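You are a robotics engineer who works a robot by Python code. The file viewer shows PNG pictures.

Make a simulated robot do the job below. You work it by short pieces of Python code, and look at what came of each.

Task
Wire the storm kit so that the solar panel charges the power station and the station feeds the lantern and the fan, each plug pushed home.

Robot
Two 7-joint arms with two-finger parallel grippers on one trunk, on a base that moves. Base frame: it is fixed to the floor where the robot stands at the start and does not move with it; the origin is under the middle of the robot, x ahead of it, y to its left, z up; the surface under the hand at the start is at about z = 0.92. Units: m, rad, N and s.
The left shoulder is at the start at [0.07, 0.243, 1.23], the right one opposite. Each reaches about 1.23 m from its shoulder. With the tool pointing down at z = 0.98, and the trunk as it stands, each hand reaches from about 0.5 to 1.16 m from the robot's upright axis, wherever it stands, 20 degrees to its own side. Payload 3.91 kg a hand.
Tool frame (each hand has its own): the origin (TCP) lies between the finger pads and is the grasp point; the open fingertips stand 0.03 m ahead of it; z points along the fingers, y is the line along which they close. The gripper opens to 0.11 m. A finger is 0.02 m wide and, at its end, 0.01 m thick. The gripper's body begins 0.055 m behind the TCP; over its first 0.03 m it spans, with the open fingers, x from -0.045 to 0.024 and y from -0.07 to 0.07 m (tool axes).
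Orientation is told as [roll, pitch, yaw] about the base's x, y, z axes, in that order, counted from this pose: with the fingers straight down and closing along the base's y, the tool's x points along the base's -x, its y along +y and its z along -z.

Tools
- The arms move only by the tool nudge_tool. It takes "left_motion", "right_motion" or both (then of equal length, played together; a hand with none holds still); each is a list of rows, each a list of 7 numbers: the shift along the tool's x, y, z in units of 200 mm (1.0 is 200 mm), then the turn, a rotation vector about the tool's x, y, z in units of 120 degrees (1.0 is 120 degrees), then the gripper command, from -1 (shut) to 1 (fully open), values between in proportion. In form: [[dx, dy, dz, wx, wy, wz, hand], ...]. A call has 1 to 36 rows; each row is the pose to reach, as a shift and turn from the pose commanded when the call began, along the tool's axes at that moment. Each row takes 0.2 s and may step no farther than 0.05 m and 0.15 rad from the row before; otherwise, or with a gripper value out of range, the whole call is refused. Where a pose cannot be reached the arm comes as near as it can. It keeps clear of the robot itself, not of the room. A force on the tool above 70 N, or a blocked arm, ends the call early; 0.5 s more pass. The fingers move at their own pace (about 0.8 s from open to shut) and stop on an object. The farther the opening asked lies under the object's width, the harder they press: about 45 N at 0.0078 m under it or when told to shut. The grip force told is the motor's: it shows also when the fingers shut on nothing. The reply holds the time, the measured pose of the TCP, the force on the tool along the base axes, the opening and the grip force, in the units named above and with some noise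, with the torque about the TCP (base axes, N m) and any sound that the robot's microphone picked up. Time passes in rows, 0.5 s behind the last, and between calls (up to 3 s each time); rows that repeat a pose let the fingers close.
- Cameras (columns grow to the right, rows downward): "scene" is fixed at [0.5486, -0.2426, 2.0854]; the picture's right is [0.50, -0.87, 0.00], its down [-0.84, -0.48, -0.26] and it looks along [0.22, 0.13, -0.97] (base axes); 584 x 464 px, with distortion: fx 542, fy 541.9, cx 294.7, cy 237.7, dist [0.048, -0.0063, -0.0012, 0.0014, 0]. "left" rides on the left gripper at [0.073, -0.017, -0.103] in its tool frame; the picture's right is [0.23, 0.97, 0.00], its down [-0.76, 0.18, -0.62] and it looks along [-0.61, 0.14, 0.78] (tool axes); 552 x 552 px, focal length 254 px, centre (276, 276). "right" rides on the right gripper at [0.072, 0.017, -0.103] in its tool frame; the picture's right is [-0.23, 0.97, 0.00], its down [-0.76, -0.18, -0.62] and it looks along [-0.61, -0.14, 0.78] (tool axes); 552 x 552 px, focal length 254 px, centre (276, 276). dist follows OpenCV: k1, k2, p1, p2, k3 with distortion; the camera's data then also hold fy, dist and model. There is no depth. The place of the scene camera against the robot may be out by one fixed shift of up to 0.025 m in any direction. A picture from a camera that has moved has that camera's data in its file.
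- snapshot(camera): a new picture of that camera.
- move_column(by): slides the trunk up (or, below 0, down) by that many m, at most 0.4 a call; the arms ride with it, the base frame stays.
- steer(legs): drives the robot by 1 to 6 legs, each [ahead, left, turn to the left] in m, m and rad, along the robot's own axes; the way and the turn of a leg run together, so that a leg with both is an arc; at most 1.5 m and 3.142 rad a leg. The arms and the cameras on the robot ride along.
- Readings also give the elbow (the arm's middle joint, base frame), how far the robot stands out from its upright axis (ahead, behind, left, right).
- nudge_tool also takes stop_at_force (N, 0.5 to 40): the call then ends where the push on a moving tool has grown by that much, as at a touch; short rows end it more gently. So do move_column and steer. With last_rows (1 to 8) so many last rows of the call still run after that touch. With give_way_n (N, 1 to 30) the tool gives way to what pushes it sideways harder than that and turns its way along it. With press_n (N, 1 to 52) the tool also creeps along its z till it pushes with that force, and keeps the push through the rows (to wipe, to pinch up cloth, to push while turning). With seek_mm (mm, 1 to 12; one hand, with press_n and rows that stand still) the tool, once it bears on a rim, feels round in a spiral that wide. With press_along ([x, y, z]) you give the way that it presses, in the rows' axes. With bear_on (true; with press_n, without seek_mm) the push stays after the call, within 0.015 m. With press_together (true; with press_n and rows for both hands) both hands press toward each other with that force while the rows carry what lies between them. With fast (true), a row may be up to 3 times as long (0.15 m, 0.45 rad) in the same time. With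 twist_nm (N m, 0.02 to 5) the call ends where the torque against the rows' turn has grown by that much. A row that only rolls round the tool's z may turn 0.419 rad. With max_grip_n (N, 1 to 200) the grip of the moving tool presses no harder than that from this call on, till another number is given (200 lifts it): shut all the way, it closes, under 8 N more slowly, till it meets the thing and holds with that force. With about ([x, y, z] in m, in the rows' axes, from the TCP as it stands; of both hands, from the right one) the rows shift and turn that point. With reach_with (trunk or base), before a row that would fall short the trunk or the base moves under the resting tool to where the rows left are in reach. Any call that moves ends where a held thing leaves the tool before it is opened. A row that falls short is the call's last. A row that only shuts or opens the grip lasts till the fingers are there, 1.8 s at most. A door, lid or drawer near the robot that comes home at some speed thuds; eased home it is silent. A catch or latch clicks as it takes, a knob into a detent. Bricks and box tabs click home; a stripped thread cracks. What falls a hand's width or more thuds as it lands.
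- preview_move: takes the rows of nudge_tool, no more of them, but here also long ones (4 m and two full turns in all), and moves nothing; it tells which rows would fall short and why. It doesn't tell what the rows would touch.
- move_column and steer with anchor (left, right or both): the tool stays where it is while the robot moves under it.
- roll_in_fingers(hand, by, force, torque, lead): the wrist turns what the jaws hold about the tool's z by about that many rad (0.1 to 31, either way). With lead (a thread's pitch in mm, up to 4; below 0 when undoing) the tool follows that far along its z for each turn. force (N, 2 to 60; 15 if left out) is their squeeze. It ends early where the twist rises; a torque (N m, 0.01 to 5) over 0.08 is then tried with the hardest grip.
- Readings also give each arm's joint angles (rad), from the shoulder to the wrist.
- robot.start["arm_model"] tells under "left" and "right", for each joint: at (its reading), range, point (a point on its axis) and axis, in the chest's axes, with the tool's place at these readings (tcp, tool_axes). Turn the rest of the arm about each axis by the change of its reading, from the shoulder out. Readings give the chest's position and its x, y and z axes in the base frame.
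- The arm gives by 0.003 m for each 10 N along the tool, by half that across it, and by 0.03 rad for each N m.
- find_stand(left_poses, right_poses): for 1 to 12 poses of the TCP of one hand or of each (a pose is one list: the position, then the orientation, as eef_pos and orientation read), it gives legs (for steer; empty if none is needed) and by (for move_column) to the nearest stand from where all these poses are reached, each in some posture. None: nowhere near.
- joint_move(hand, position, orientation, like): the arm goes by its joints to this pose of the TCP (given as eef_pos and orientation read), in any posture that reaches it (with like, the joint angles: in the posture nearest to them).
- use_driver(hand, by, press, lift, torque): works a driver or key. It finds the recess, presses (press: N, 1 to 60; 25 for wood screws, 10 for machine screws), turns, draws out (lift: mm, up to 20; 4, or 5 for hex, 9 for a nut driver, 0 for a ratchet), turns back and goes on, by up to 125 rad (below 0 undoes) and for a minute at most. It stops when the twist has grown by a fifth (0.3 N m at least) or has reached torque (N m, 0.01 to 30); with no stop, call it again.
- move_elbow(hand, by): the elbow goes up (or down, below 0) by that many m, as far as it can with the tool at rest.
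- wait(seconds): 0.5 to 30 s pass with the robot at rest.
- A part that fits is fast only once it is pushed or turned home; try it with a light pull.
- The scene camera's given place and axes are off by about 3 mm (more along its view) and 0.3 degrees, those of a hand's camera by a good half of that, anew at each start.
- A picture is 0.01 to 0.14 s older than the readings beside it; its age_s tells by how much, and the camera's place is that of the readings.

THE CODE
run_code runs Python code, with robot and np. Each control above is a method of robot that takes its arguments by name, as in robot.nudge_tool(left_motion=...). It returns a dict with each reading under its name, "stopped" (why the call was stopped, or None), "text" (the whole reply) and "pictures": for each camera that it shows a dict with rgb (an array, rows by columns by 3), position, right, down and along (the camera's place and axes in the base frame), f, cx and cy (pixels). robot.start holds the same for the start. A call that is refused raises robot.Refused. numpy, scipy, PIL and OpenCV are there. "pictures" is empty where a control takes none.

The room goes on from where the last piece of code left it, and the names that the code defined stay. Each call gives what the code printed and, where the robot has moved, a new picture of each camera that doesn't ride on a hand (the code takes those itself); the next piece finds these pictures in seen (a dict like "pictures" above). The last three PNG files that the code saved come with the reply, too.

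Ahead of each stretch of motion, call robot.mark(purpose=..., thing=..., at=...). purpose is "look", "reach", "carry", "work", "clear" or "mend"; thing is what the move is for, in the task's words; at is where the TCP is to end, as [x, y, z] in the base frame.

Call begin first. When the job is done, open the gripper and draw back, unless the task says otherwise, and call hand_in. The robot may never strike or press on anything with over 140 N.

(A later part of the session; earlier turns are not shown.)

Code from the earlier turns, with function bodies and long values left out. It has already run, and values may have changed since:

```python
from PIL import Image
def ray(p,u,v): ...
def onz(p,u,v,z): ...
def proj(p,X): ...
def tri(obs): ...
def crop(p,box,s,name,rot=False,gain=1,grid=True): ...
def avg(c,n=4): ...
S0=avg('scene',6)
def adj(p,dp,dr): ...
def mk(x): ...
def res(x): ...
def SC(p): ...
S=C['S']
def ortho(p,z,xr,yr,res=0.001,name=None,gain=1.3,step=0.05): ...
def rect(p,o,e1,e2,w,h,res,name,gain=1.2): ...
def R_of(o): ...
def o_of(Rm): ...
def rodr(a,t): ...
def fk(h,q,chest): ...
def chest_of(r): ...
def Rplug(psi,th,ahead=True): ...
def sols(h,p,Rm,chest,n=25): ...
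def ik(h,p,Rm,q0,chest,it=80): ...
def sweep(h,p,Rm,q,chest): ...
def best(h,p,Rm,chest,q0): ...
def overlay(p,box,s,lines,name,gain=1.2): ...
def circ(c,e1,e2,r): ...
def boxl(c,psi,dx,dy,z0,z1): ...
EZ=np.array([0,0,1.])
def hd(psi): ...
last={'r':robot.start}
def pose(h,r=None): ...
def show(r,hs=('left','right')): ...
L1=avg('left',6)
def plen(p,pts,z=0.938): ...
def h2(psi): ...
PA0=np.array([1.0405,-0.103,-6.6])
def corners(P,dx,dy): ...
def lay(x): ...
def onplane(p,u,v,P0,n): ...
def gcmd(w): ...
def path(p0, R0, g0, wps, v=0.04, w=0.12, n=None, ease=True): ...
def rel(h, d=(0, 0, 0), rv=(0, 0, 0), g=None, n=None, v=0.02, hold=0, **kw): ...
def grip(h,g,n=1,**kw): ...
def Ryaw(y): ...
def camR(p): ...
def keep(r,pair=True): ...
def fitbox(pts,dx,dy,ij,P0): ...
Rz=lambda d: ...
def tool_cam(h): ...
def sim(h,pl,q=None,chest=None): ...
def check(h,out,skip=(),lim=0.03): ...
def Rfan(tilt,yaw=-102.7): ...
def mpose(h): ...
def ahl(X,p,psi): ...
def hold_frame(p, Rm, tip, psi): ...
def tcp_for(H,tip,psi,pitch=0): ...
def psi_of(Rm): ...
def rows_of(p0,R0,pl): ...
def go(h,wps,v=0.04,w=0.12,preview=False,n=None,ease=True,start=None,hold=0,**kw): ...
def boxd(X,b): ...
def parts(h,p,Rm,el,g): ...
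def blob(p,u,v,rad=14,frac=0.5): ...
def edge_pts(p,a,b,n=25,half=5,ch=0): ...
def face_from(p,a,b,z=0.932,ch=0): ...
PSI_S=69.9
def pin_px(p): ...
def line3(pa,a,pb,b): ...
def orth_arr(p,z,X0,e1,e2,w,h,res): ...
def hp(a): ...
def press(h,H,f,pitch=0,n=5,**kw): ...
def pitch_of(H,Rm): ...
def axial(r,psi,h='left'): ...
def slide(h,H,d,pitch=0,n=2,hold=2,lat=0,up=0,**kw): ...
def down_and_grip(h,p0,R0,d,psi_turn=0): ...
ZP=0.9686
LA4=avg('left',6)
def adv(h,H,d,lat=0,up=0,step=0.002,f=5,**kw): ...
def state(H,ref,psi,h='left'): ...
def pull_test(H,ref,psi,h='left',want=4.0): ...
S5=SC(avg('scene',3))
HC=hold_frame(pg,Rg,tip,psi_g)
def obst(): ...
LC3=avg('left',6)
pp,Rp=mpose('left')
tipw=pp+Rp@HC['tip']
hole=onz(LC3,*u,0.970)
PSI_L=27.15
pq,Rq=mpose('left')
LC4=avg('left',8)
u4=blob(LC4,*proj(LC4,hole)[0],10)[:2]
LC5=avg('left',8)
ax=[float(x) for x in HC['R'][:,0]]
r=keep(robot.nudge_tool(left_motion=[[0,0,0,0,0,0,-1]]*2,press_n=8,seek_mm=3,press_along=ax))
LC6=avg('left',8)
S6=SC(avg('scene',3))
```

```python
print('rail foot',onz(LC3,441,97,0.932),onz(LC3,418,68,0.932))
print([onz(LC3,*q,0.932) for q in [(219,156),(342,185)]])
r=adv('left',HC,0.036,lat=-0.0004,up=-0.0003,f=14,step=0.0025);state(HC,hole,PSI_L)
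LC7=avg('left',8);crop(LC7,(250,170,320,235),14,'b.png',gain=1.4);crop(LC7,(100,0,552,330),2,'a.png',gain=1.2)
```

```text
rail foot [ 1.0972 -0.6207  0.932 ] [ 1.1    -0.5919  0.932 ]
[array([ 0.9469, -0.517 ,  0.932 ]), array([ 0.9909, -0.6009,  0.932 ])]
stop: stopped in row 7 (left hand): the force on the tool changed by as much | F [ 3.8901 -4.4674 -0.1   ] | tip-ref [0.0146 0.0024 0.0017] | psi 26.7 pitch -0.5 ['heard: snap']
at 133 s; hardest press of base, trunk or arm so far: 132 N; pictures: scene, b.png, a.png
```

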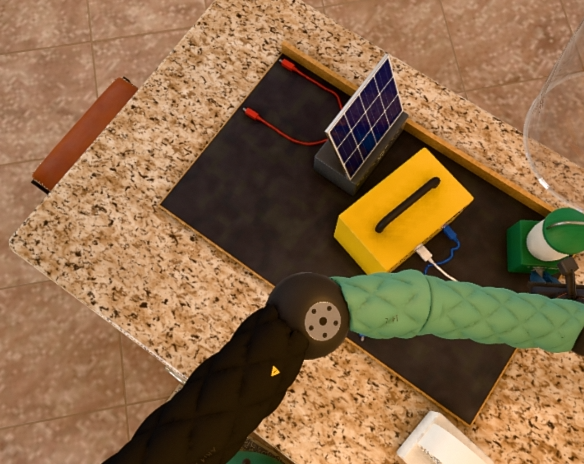

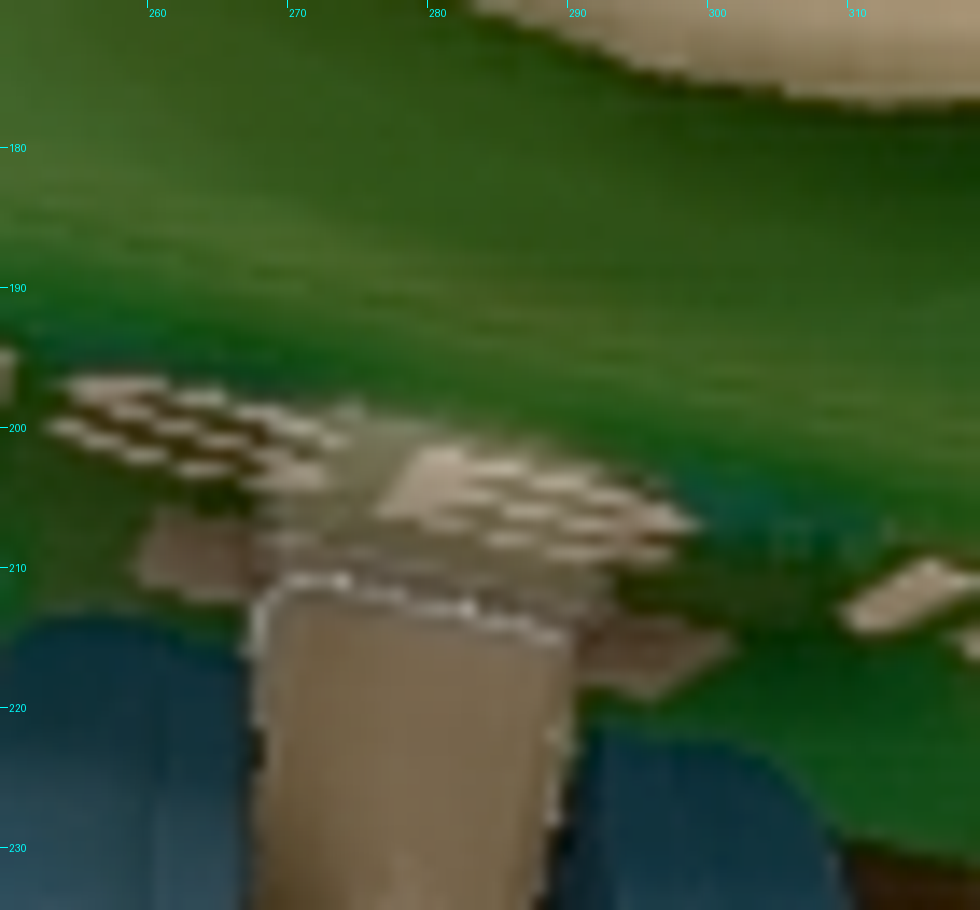

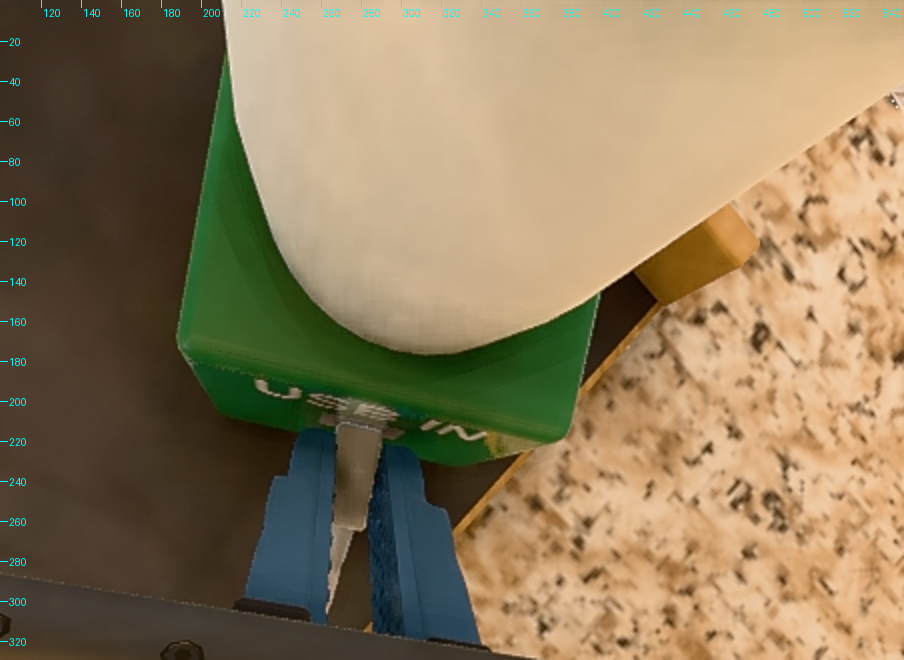

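```python
LA=np.array([1.017,-0.533,27.0])
robot.mark(purpose='clear',thing='white lead USB-C plug',at=[0.86,-0.52,1.24])
r=grip('left',gcmd(0.028))
p0,R0=mpose('left')
wp=[(p0+[0,0,0.035]-0.02*hd(27),None,None),(p0+[0,0.03,0.13]-0.05*hd(27),Rplug(35,33),None),((0.85,-0.40,1.235),Rplug(55,30),None)]
pl=go('left',wp,preview=True);check('left',sim('left',pl),lim=0.06)
r=go('left',wp,v=0.035);show(r,['left'])
LD=avg('left',4);crop(LD,(0,0,552,400),2,'a.png',gain=1.2)
```

```text
10 rows; every row is in reach
rows 10 max ik err 0.0001 end q [ 1.82  0.19 -1.85  1.48 -1.73  1.68  2.21] elbow [ 0.6  -0.03  1.49] close: {('body', 'lantop'): (np.float64(0.054), 0), ('cam', 'lantop'): (np.float64(0.022), 0), ('fing', 'lanbase'): (np.float64(0.018), 0), ('fing', 'lantop'): (np.float64(0.024), 0), ('fing', 'mat'): (np.float64(0.051), 0)}
t 137.7 stopped: None
  left [ 0.8459 -0.4029  1.2353] [  -0.1   29.8 -124.6] F [-0.3, 0.0, -0.7] T [-0.02, -0.02, 0.03] w 0.0283 gf 0.0 
     q [1.822, 0.195, -1.834, 1.511, -1.723, 1.696, 2.239] el [0.5901, -0.0183, 1.4933]
  | left joints allow a turn about the tool's z of: [5.236, -0.698]
  | hardest press of base, trunk or arm so far: 132 N
  | stops so far: 3, the hardest at 84 N
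at 138 s; hardest press of base, trunk or arm so far: 132 N; pictures: scene, a.png
```

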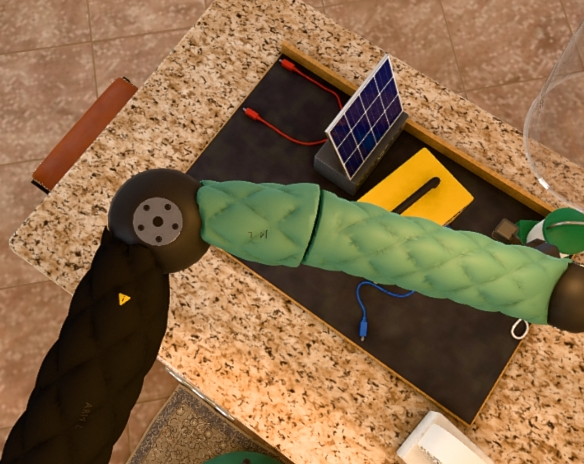

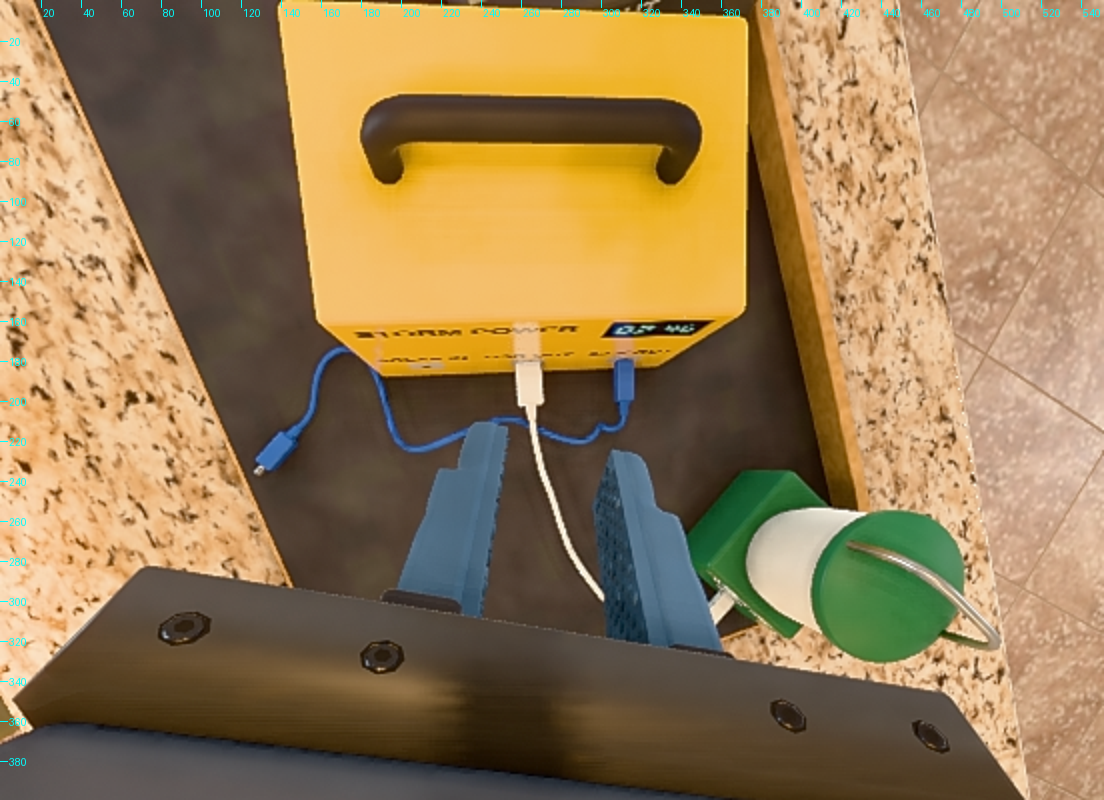

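```python
ch=chest_of(last['r']);bx,by,_=last['r']['robot x, y, heading'];print(bx,by)
dB=np.array([0.075-bx,-0.05-by,0])
q=np.array(last['r']['right_joint angles']);pR,RR,_,_=fk('right',q,ch)
for t in np.linspace(0,1,12):
    q,e,pts=ik('right',pR,RR,q,(ch[0]+dB*t,ch[1]))
ch2=(ch[0]+dB,ch[1]);print('anchored',np.round(q,2),pts[3],e);qa=q.copy()
def Rpanel(axis_psi,lean=23):
    n=hd(axis_psi+90);z=-(np.sin(np.radians(lean))*n+np.cos(np.radians(lean))*EZ);x=-hd(axis_psi)
    return np.stack([x,np.cross(z,x),z],1)
def ppanel(P,down=0.02):
    top=np.r_[P[:2],1.163]+0.024*hd(P[2]+90);return top+down*Rpanel(P[2])[:,2]
PT=np.array([0.9735,-0.019,-72.]);PF=np.array([1.003,-0.091,-31.6])
for P in (PA0,PT,PF):
    o=best('right',ppanel(P),Rpanel(P[2]),ch2,[1.5,0.2,-2,1.1,-1.5,1.5,0]);m=min(o,key=lambda a:abs(a[1][2]-1.43));print(np.round(m[0],2),m[1],o[0][1][2],o[-1][1][2])
def jsim(qa,qb,ch):
    for t in np.linspace(0,1,11):
        p,Rm,pts,_=fk('right',qa+(qb-qa)*t,ch);print('  tcp',np.round(p,2),'wrist',np.round(pts[5],2),'elbow',np.round(pts[3],2))
o=best('right',(0.85,-0.25,1.36),Ryaw(-20),ch2,[1.5,0.2,-2,1.1,-1.5,1.5,0]);m=min(o,key=lambda a:abs(a[1][2]-1.5));print(np.round(m[0],2));jsim(qa,m[0],ch2)
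```

```text
-0.0036 -0.3346
anchored [ 0.52  1.83 -0.36  1.91 -1.3   1.65 -1.9 ] [ 0.1197 -0.8206  1.4943] 4.3990922839460005e-05
[ 1.71  0.15 -1.96  1.02 -1.5   1.65 -2.2 ] [ 0.6883 -0.3411  1.427 ] 1.2959579943596296 1.5306024062008987
[ 1.73  0.08 -2.05  0.95 -0.98  1.66 -1.13] [ 0.6889 -0.3059  1.4384] 1.3138818935064855 1.5165561121908444
[ 1.69  0.16 -1.93  1.03 -1.37  1.74 -1.77] [ 0.6887 -0.3452  1.4196] 1.3308045272199003 1.5271591920006669
[ 1.89  0.77 -1.66  1.75 -1.32  1.66 -1.81]
  tcp [ 0.61 -0.74  1.36] wrist [ 0.61 -0.74  1.55] elbow [ 0.12 -0.82  1.49]
  tcp [ 0.63 -0.72  1.32] wrist [ 0.63 -0.74  1.51] elbow [ 0.14 -0.83  1.44]
  tcp [ 0.66 -0.69  1.29] wrist [ 0.65 -0.73  1.47] elbow [ 0.17 -0.84  1.39]
  tcp [ 0.69 -0.65  1.27] wrist [ 0.69 -0.7   1.45] elbow [ 0.21 -0.83  1.36]
  tcp [ 0.73 -0.6   1.25] wrist [ 0.73 -0.66  1.44] elbow [ 0.27 -0.82  1.33]
  tcp [ 0.76 -0.54  1.25] wrist [ 0.77 -0.6   1.43] elbow [ 0.32 -0.81  1.32]
  tcp [ 0.79 -0.48  1.26] wrist [ 0.8  -0.54  1.45] elbow [ 0.38 -0.78  1.33]
  tcp [ 0.82 -0.42  1.28] wrist [ 0.83 -0.47  1.46] elbow [ 0.43 -0.76  1.35]
  tcp [ 0.83 -0.35  1.31] wrist [ 0.84 -0.39  1.49] elbow [ 0.48 -0.72  1.39]
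  tcp [ 0.84 -0.3   1.33] wrist [ 0.85 -0.32  1.52] elbow [ 0.52 -0.69  1.44]
  tcp [ 0.85 -0.25  1.36] wrist [ 0.85 -0.25  1.55] elbow [ 0.55 -0.64  1.5 ]
at 138 s; hardest press of base, trunk or arm so far: 132 N; pictures: none, as the robot has not moved
```

```python
robot.mark(purpose='reach',thing='red lead plug',at=[0.988,0.13,0.963])
r=keep(robot.steer(legs=[[0.076,0.285,0]],anchor='right'));show(r);print(r['robot x, y, heading'],r['chest position'],r['stands out'])
LE=avg('left',4);crop(LE,(0,0,552,400),2,'a.png',gain=1.2)
```

```text
t 144.3 stopped: None
  left [ 0.9207 -0.1111  1.235 ] [  -0.1   29.8 -124.3] F [-0.1, 0.2, 0.9] T [0.03, -0.03, 0.03] w 0.0283 gf 0.0 
     q [1.822, 0.199, -1.834, 1.511, -1.723, 1.696, 2.236] el [0.6637, 0.271, 1.4903]
  right [ 0.624  -0.7309  1.3513] [ -0.2   0.3 -57.1] F [-0.1, 0.1, 0.2] T [0.01, 0.01, 0.0] w 0.1098 gf 0.1 
     q [0.461, 1.848, -0.316, 1.908, -1.286, 1.632, -1.897] el [0.1177, -0.8114, 1.5078]
  | hardest press of base, trunk or arm so far: 132 N
  | stops so far: 3, the hardest at 84 N
[0.0747, -0.0471, 0.007] [0.0855, -0.0545, 1.3682] [0.887, 0.27, 0.392, 0.857]
at 144 s; hardest press of base, trunk or arm so far: 132 N; pictures: scene, a.png
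```

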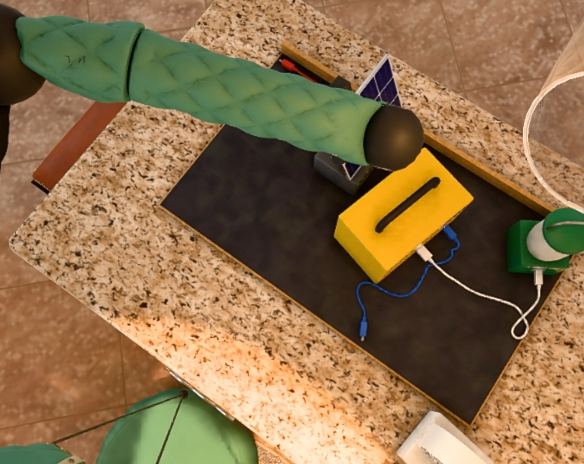

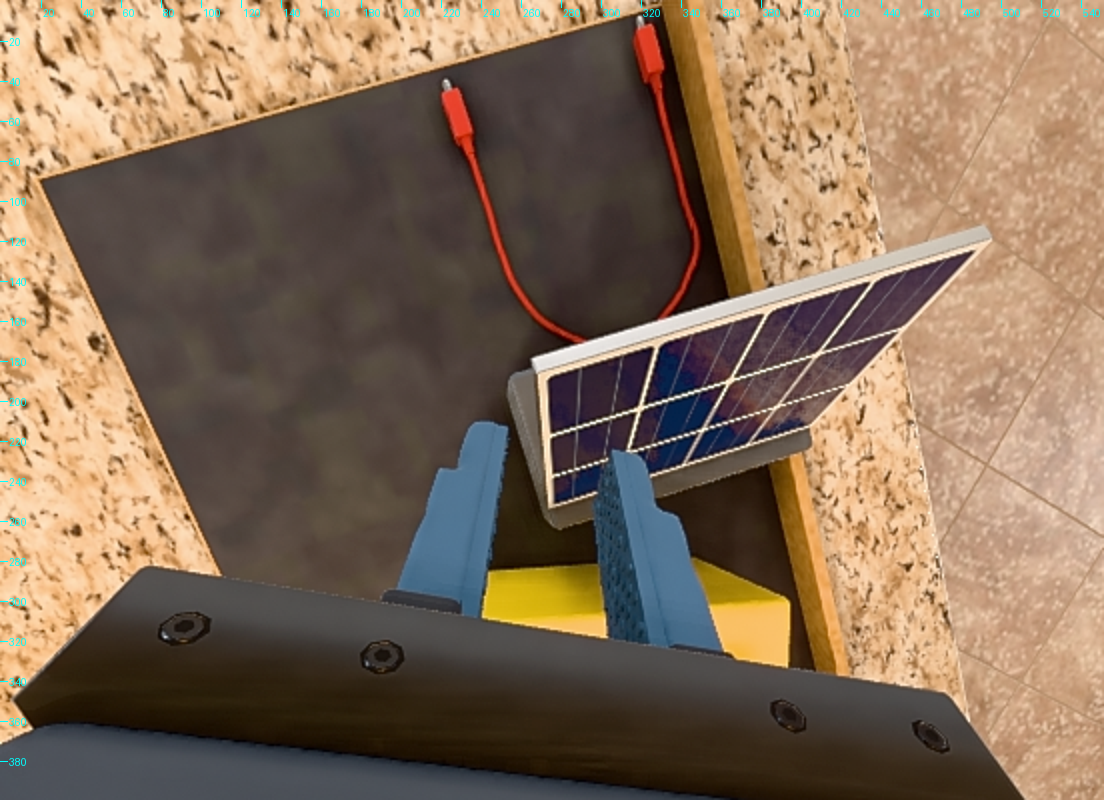

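```python
S7=SC(avg('scene',4))
Image.fromarray(np.hstack([S0['rgb'][0:240,480:584],S5['rgb'][0:240,480:584],S7['rgb'][0:240,480:584]])).resize((936,720),Image.BICUBIC).save('a.png')
t=onz(LE,223,39.5,0.9385);e=onz(LE,235.5,78,0.9385);psiR=np.degrees(np.arctan2(*(t-e)[1::-1]));print(t,e,psiR)
print('top near back',tri([(LE,265.5,179.5),(S,325,130.5),(L1,316,237)]))
print('top far back',tri([(LE,493,113),(S,386.5,53.5)]))
print('top near front',tri([(LE,268,186),(S,328.5,132.5),(L1,309.5,235.5)]))
print('bottom near front',tri([(LE,275.5,253.5),(S,350,179.5),(L1,259,176)]))
crop(LE,(240,100,510,280),4,'b.png',gain=1.2)
crop(S7,(320,200,584,400),4,'c.png',gain=1.3)
```

```text
[0.9937 0.1735 0.9385] [0.99   0.1222 0.9385] 85.90039495932987
top near back (array([ 0.944 , -0.0596,  1.1507]), [array([0.3, 0.4]), array([-0.3,  0.2]), array([-0.1,  0.4])])
top far back (array([ 1.1418, -0.0812,  1.1504]), [array([-0.3,  1.1]), array([-0.3, -0.3])])
top near front (array([ 0.9446, -0.066 ,  1.1487]), [array([1.4, 1.9]), array([-0.7,  0. ]), array([0.6, 0.3])])
bottom near front (array([ 0.9386, -0.132 ,  1.0067]), [array([-0.4, -0.1]), array([0.2, 0.2]), array([0.1, 0.4])])
at 144 s; hardest press of base, trunk or arm so far: 132 N; pictures: a.png, b.png, c.png
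```

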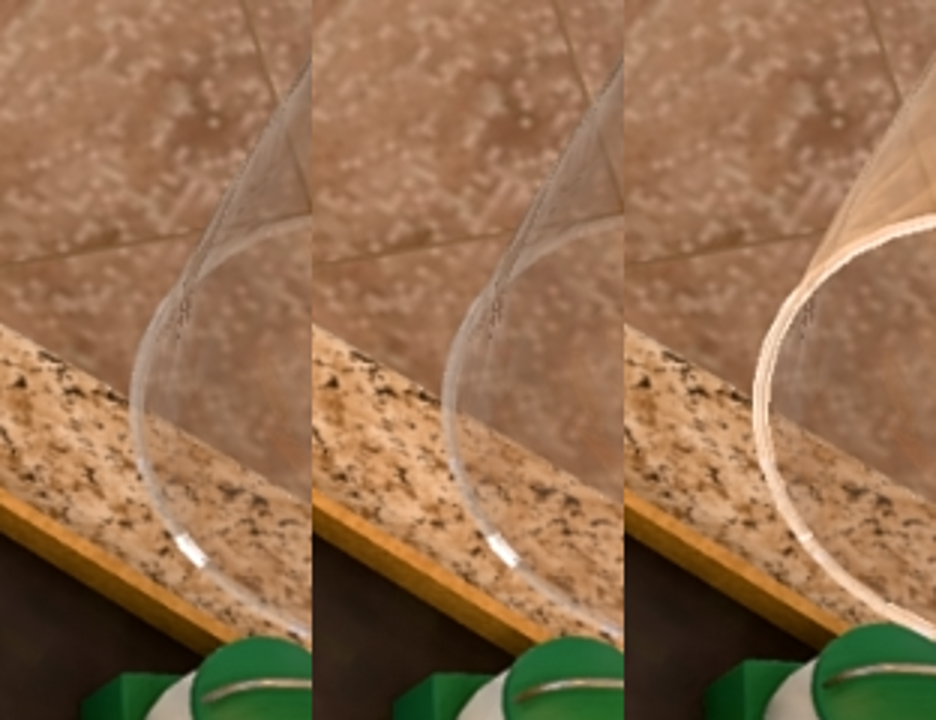

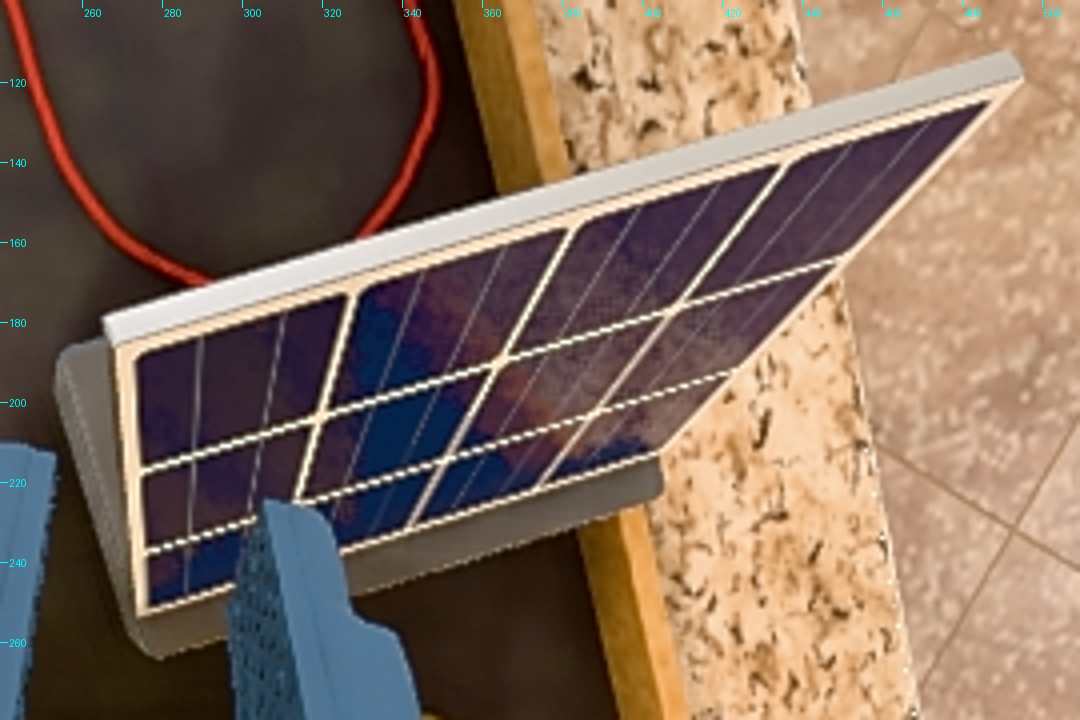

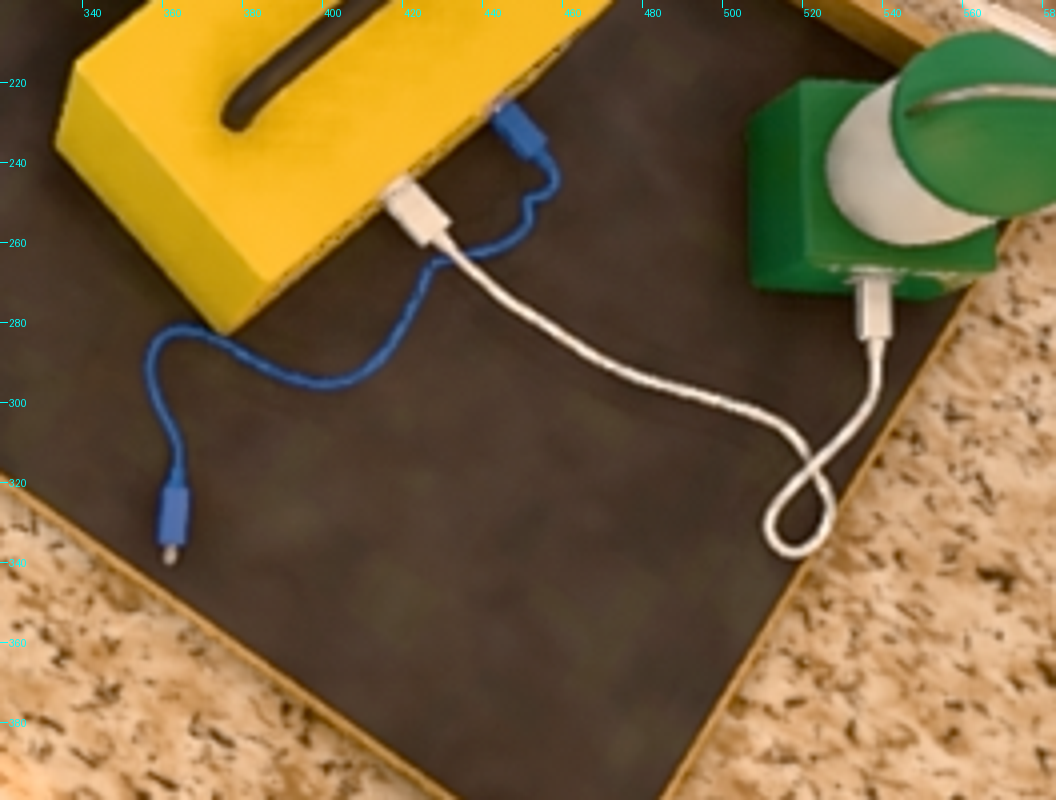

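```python
PA=np.array([1.0405,-0.103,-6.3])
def lampcheck(out,h):
    worst=(1e9,None)
    for i,(q,e,el,p,Rm,g) in enumerate(out):
        wr=p+Rm@[0,0,-0.19];X=wr+(el-wr)*np.linspace(0,1,12)[:,None]
        o,d=ray(S,600,137)
        for z in np.arange(1.46,1.75,0.02):
            t=(z-o[2])/d[2];c=o+d*t;rad=78/542*t*(d@S['along'])
            dd=boxd(X,(c,rad,None,z,2.2)).min()-0.058
            if dd<worst[0]: worst=(dd,i,round(z,2))
    print('lamp clearance if it hung as low as 1.46:',worst)
RR_=Rplug(psiR,35);gR=t-0.0395*hd(psiR);gR[2]=0.963
wp=[((0.955,0.04,1.20),Rplug(72,32),gcmd(0.03)),(gR+[0,-0.01,0.09],RR_,None),(gR+[0,-0.002,0.02],None,None),(gR+[0,0,0.0045],None,None)]
pl=go('left',wp,v=0.03,preview=True);o=sim('left',pl);check('left',o,lim=0.04);lampcheck(o,'left')
```

```text
16 rows; every row is in reach
rows 16 max ik err 0.0001 end q [ 1.54  0.34 -2.03  1.23 -1.85  1.58  2.46] elbow [0.66 0.34 1.34] close: {('fing', 'pan2'): (np.float64(0.036), 2), ('wrist', 'pan2'): (np.float64(0.03), 13), ('fore', 'pan2'): (np.float64(0.034), 13), ('fing', 'mat'): (np.float64(0.008), 15)}
lamp clearance if it hung as low as 1.46: (np.float64(0.1077376873191595), 0, np.float64(1.46))
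at 144 s; hardest press of base, trunk or arm so far: 132 N; pictures: scene
```

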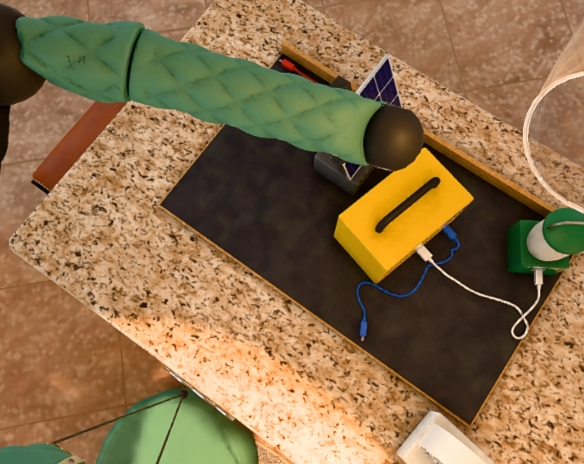

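```python
wp[0]=((0.955,0.05,1.215),Rplug(72,32),gcmd(0.03))
r=go('left',wp,v=0.03);show(r,['left'])
LR1=avg('left',4);crop(LR1,(220,180,340,310),8,'a.png',gain=1.0);print(mpose('left')[0],gR)
```

```text
t 147.9 stopped: None
  left [0.9901 0.1347 0.9685] [ -0.3  35.2 -94.2] F [-0.3, 0.0, 0.3] T [0.03, -0.02, 0.01] w 0.0291 gf 0.2 
     q [1.557, 0.356, -2.026, 1.279, -1.848, 1.595, 2.48] el [0.659, 0.3593, 1.3453]
  | left joints allow a turn about the tool's z of: [5.411, -0.524]
  | hardest press of base, trunk or arm so far: 132 N
  | stops so far: 3, the hardest at 84 N
[0.9912 0.133  0.968 ] [0.9908 0.1341 0.963 ]
at 148 s; hardest press of base, trunk or arm so far: 132 N; pictures: scene, a.png
```

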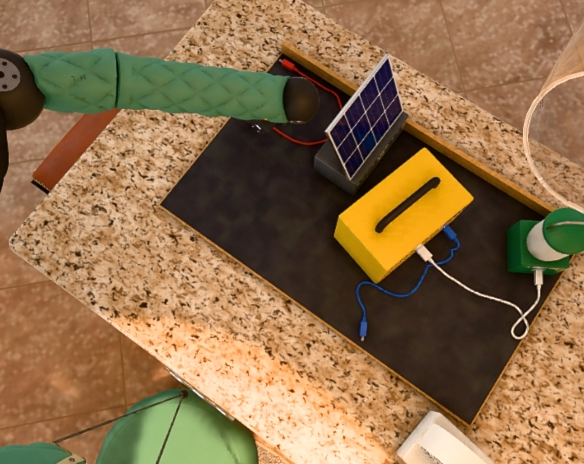

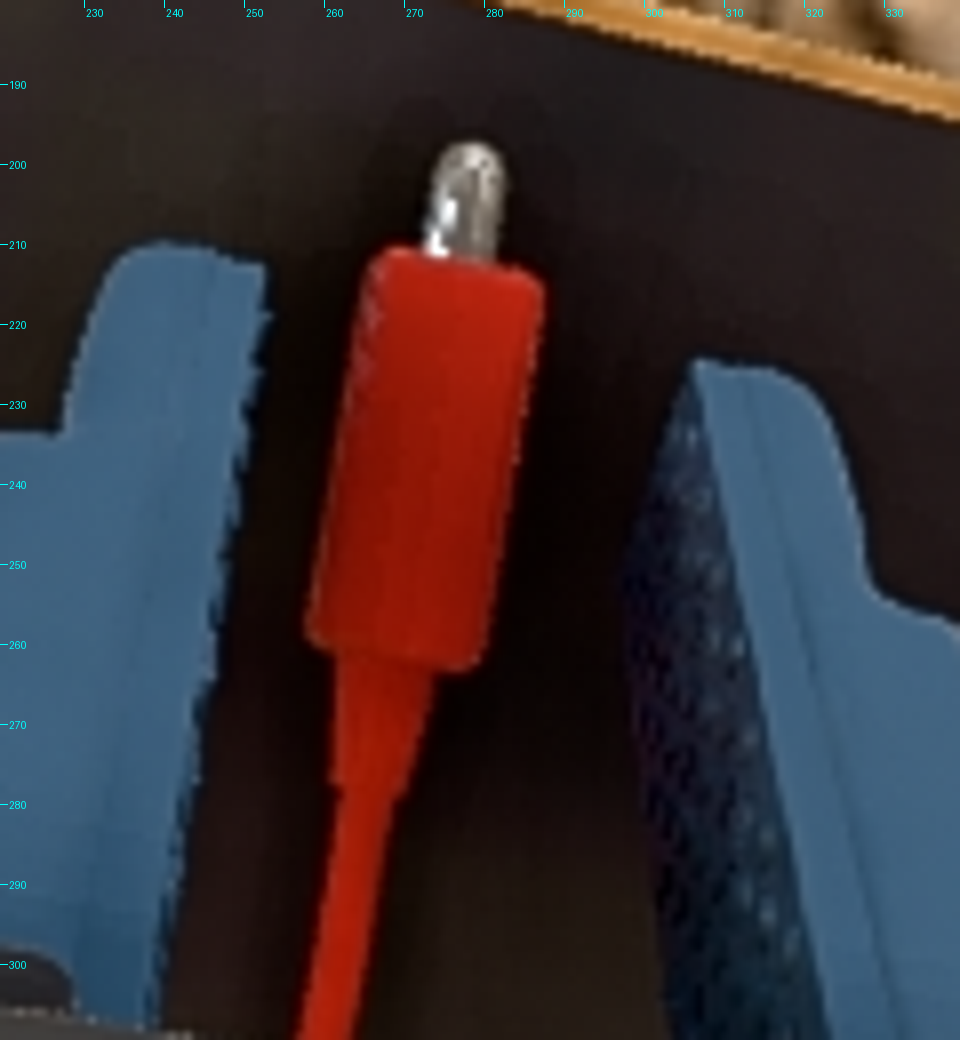

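```python
p0,R0=mpose('left');ps=psi_of(R0)
fr2=onz(LR1,277,212,0.945);re2=onz(LR1,268.5,262,0.945);o=ahl(fr2,p0,ps);o2=ahl(re2,p0,ps);print(o,o2,np.degrees(np.arctan2(*(fr2-re2)[1::-1])),ps)
r=down_and_grip('left',p0,R0,(o[0]-0.029)*hd(ps)+(o[1]+o2[1])/2*hd(ps+90))
pg,Rg=mpose('left');print(pg)
LR2=avg('left',4);crop(LR2,(220,180,340,310),8,'a.png',gain=1.0)
```

```text
[ 0.0297  0.0017 -0.023 ] [ 0.0001  0.0012 -0.023 ] 86.96935226203733 86.00554655269298
stopped in row 5 (left hand): the force on the tool changed by as much as was asked; the commanded pose now lies on the row's line, as far along as the tool got [-0.7, -0.1, 2.3] [0.9893 0.134  0.9619]
t 150.5 stopped: None
  left [0.9882 0.1347 0.9628] [  0.2  35.  -94. ] F [-0.5, 0.3, 1.7] T [0.04, 0.02, -0.03] w 0.0118 gf 44.7 
     q [1.55, 0.36, -2.026, 1.283, -1.855, 1.585, 2.487] el [0.6589, 0.3595, 1.339]
  | left joints allow a turn about the tool's z of: [5.411, -0.524]
  | hardest press of base, trunk or arm so far: 132 N
  | stops so far: 3, the hardest at 84 N
[0.988  0.1341 0.9632]
at 151 s; hardest press of base, trunk or arm so far: 132 N; pictures: scene, a.png
```

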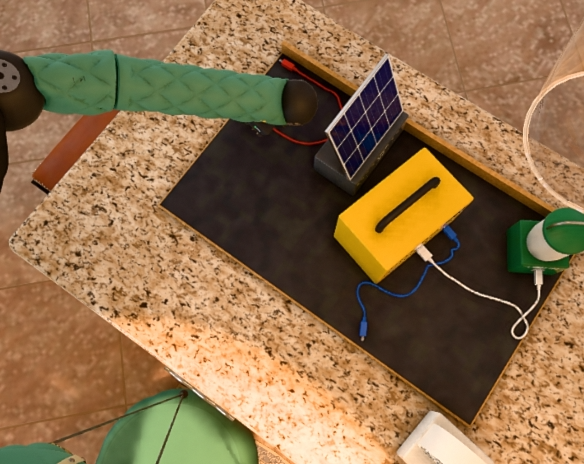

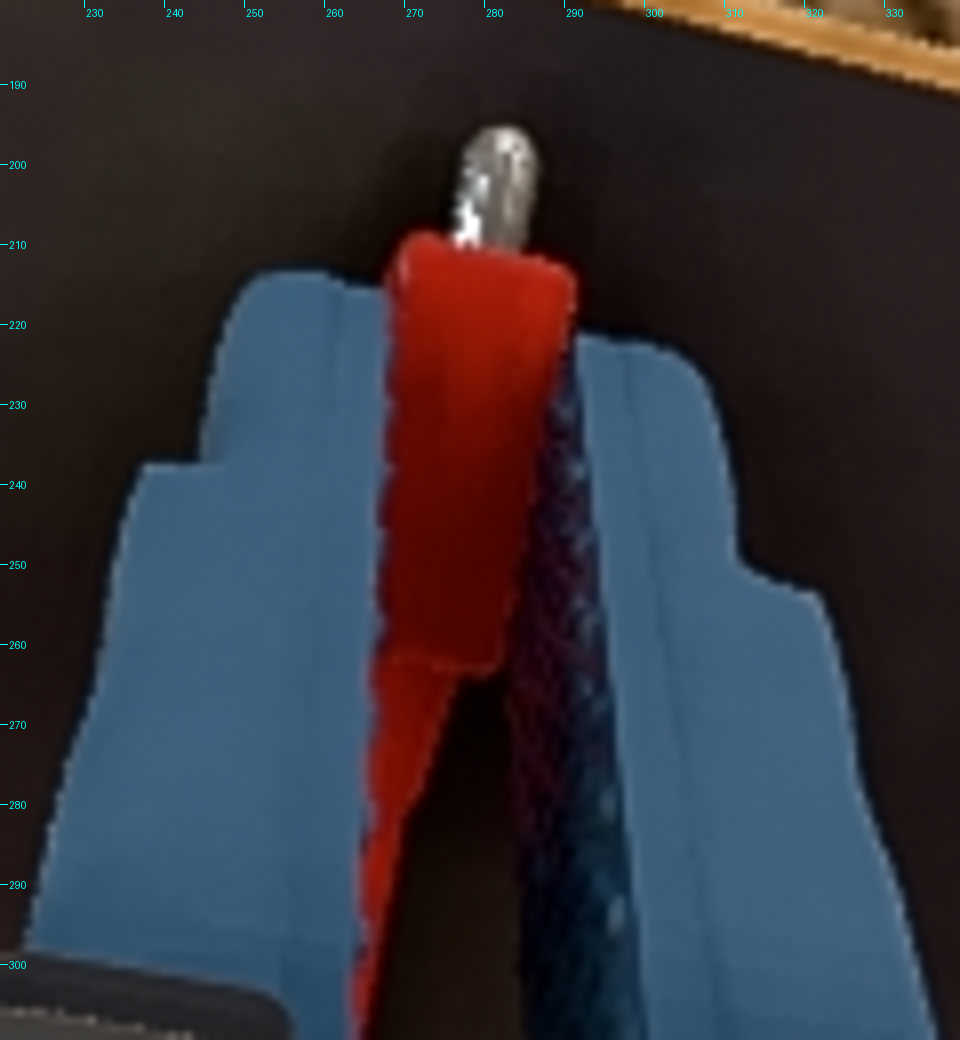

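```python
psi_g=psi_of(Rg);tip=onz(LR2,282.7,195.2,0.9385);print(ahl(tip,pg,psi_g))
HR=hold_frame(pg,Rg,tip,psi_g)
ZB=0.9692
port1=np.array([0.8252,-0.2978,ZB])
u=blob(LA4,157,129,14)[:2];print('port1 from earlier view',onz(LA4,*u,ZP));port1[:2]=onz(LA4,*u,ZP)[:2]
ws=[tcp_for(HR,tip+[-0.02,0.0,0.04],82),tcp_for(HR,(0.84,0.13,1.04),55),tcp_for(HR,(0.735,-0.01,1.075),28),tcp_for(HR,(0.735,-0.22,1.085),28),tcp_for(HR,(0.77,-0.335,1.075),52),tcp_for(HR,port1-0.035*hd(PSI_S)+[0,0,0.055],PSI_S),tcp_for(HR,port1-0.024*hd(PSI_S)+[0,0,0.012],PSI_S),tcp_for(HR,port1-0.019*hd(PSI_S),PSI_S)]
wp=[(*w,None) for w in ws]
pl=go('left',wp,v=0.03,preview=True);o=sim('left',pl);check('left',o,lim=0.04);lampcheck(o,'left')
```

```text
[ 0.0402  0.0001 -0.0247]
port1 from earlier view [ 0.8237 -0.2975  0.9686]
31 rows; every row is in reach
rows 31 max ik err 0.0001 end q [ 1.49 -0.3  -1.93  1.11 -1.79  1.77  2.64] elbow [0.65 0.   1.31] close: {('wrist', 'pan2'): (np.float64(0.033), 1), ('fore', 'pan2'): (np.float64(0.037), 1), ('fing', 'mat'): (np.float64(0.015), 0), ('fing', 'station'): (np.float64(0.036), 30)}
lamp clearance if it hung as low as 1.46: (np.float64(0.1976300528946225), 26, np.float64(1.46))
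at 151 s; hardest press of base, trunk or arm so far: 132 N; pictures: scene
```

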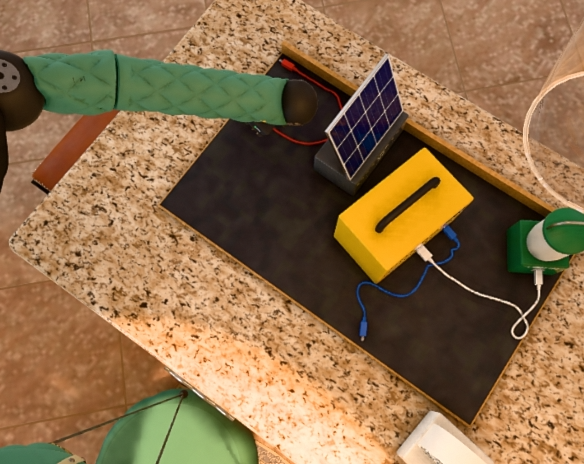

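```python
robot.mark(purpose='carry',thing='red lead plug to the power station SOLAR IN',at=[float(x) for x in tcp_for(HR,port1,PSI_S)[0]])
r=go('left',wp,v=0.03);show(r,['left'])
LR3=avg('left',6);crop(LR3,(0,0,552,400),2,'a.png',gain=1.2);crop(LR3,(240,130,330,250),9,'b.png',gain=1.4)
```

```text
t 157.2 stopped: None
  left [ 0.8032 -0.3524  0.9919] [  -0.1   34.7 -110.4] F [-0.8, -0.4, 0.7] T [0.01, -0.04, 0.01] w 0.0118 gf 44.9 
     q [1.496, -0.279, -1.918, 1.154, -1.791, 1.773, 2.663] el [0.6518, 0.0187, 1.3166]
  | left joints allow a turn about the tool's z of: [5.585, -0.349]
  | hardest press of base, trunk or arm so far: 132 N
  | stops so far: 3, the hardest at 84 N
at 157 s; hardest press of base, trunk or arm so far: 132 N; pictures: scene, a.png, b.png
```

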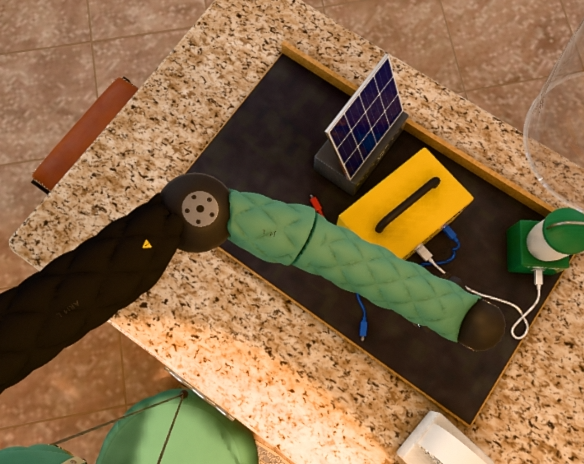

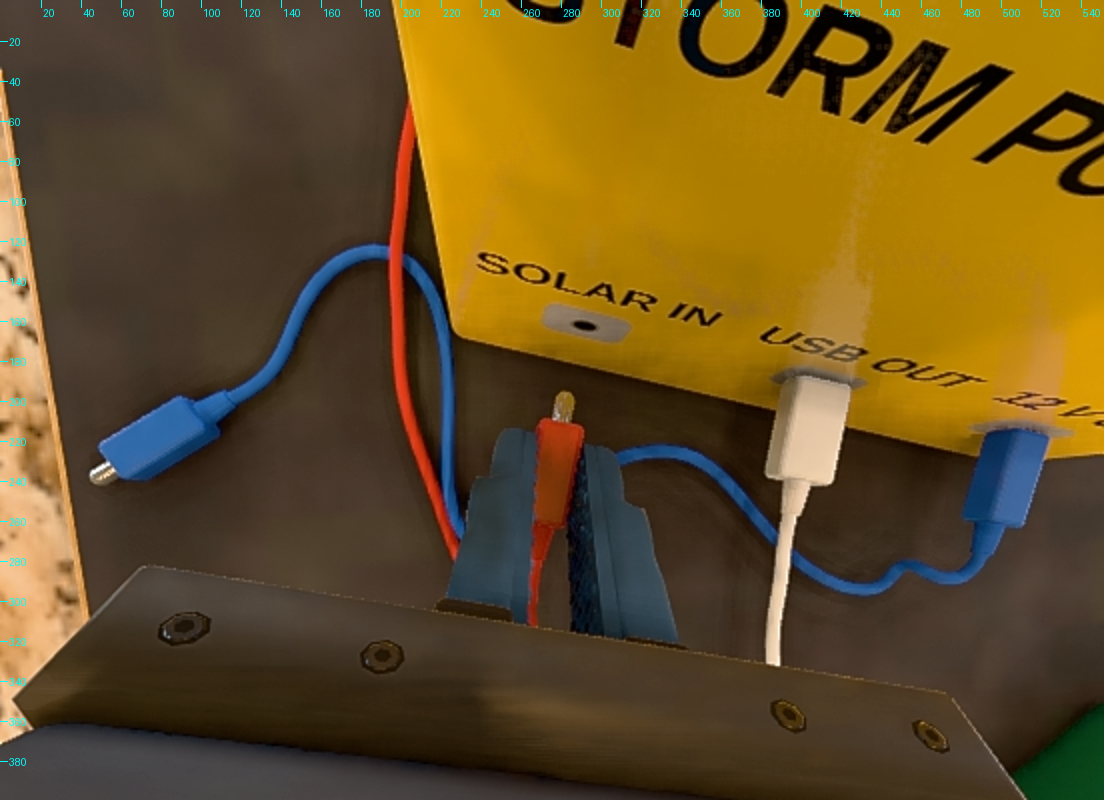

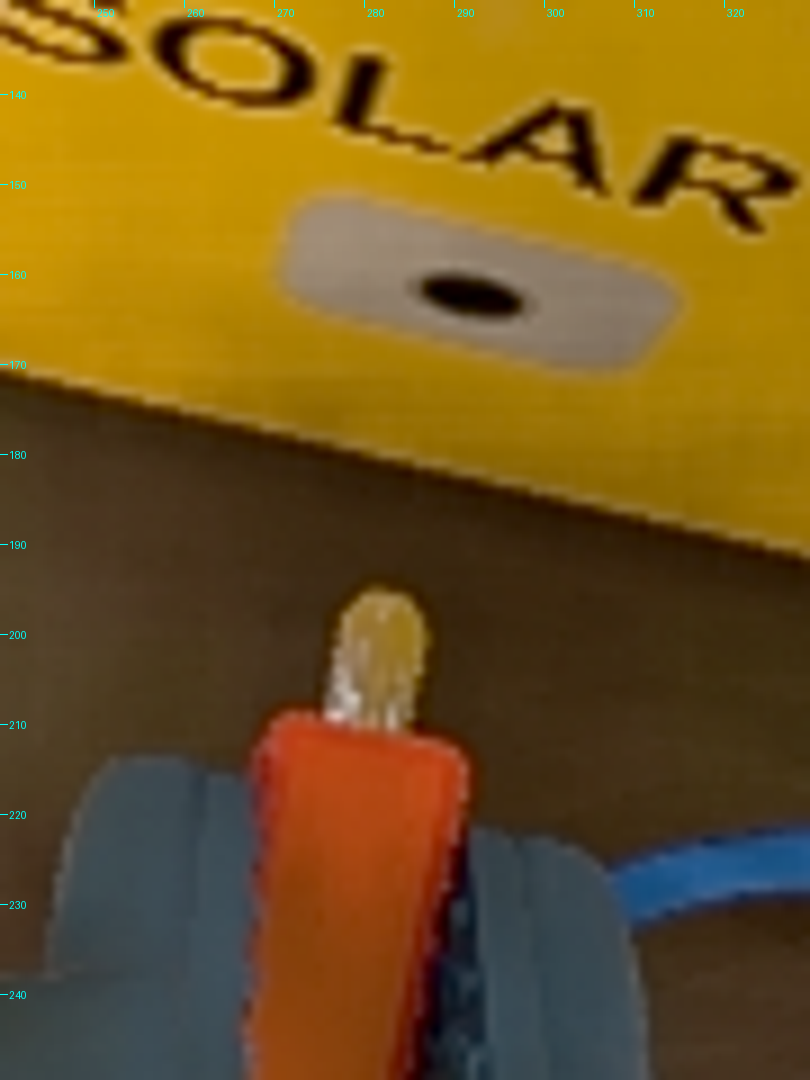

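```python
u=blob(LR3,292,162.5,10)[:2];pp,Rp=mpose('left');tipw=pp+Rp@HR['tip']
print('slip',ahl(onz(LR3,282.2,195.2,tipw[2]),tipw,PSI_S),pp)
hole=onz(LR3,*u,ZP);off=ahl(hole,tipw,PSI_S);print(hole,off,psi_of(Rp),pitch_of(HR,Rp))
robot.mark(purpose='work',thing='red lead plug into the power station SOLAR IN',at=[float(x) for x in pp+(hole-tipw)+0.01*hd(PSI_S)])
zz=0.9945-(pp[2]+0.9919+0.9939)/3
r=slide('left',HR,off[0]-0.004,lat=off[1]-0.0002,up=zz,n=3,hold=0);state(HR,hole,PSI_S)
pq,Rq=mpose('left');LR4=avg('left',8);tq=pq+Rq@HR['tip']
u4=blob(LR4,*proj(LR4,hole)[0],9)[:2];o4=ahl(onz(LR4,*u4,tq[2]),onz(LR4,282.2,195.2,tq[2]),PSI_S);print(u4,o4,pq)
crop(LR4,(250,165,320,235),14,'b.png',gain=1.6)
```

```text
slip [-0.0001  0.0003  0.    ] [ 0.8041 -0.3534  0.9919]
[ 0.8261 -0.2985  0.9686] [ 0.019  -0.0017  0.0016] 69.66719269215048 -0.24435126507116017
stop: None | F [ 0.2314 -0.3413  0.    ] | tip-ref [-0.0021 -0.0007  0.0009] | psi 69.7 pitch -0.2 []
(np.float64(281.6339640950995), np.float64(190.6)) [0.0025 0.0008 0.    ] [ 0.8122 -0.3384  0.9943]
at 158 s; hardest press of base, trunk or arm so far: 132 N; pictures: scene, b.png
```

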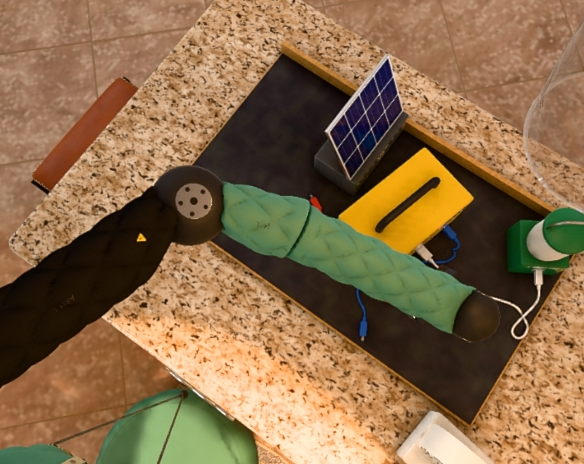

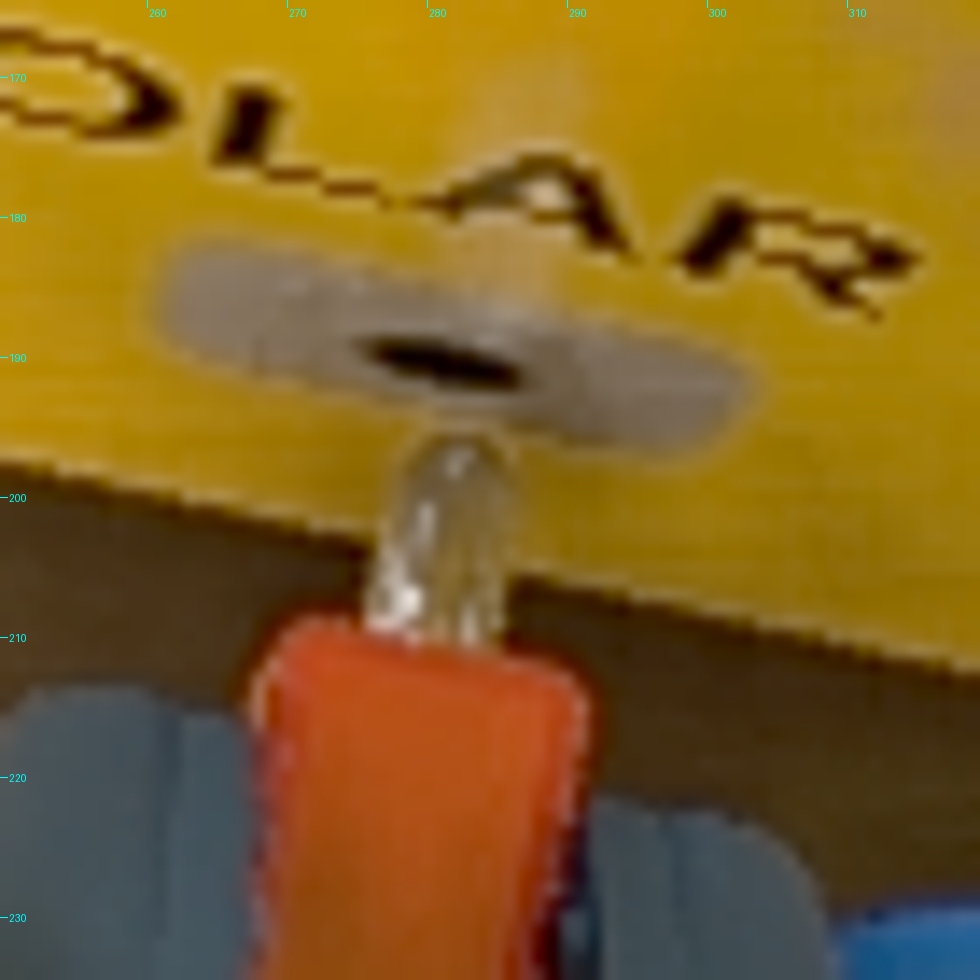

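```python
r=adv('left',HR,0.016,lat=0.0007,up=0.0002,f=8);state(HR,hole,PSI_S)
LR5=avg('left',8);crop(LR5,(250,175,320,235),14,'b.png',gain=1.6)
```

```text
stop: stopped in row 5 (left hand): the force on the tool changed by as much | F [-0.9139 -0.1215  3.    ] | tip-ref [0.0004 0.0017 0.0025] | psi 69.8 pitch -0.2 []
at 160 s; hardest press of base, trunk or arm so far: 132 N; pictures: scene, b.png
```

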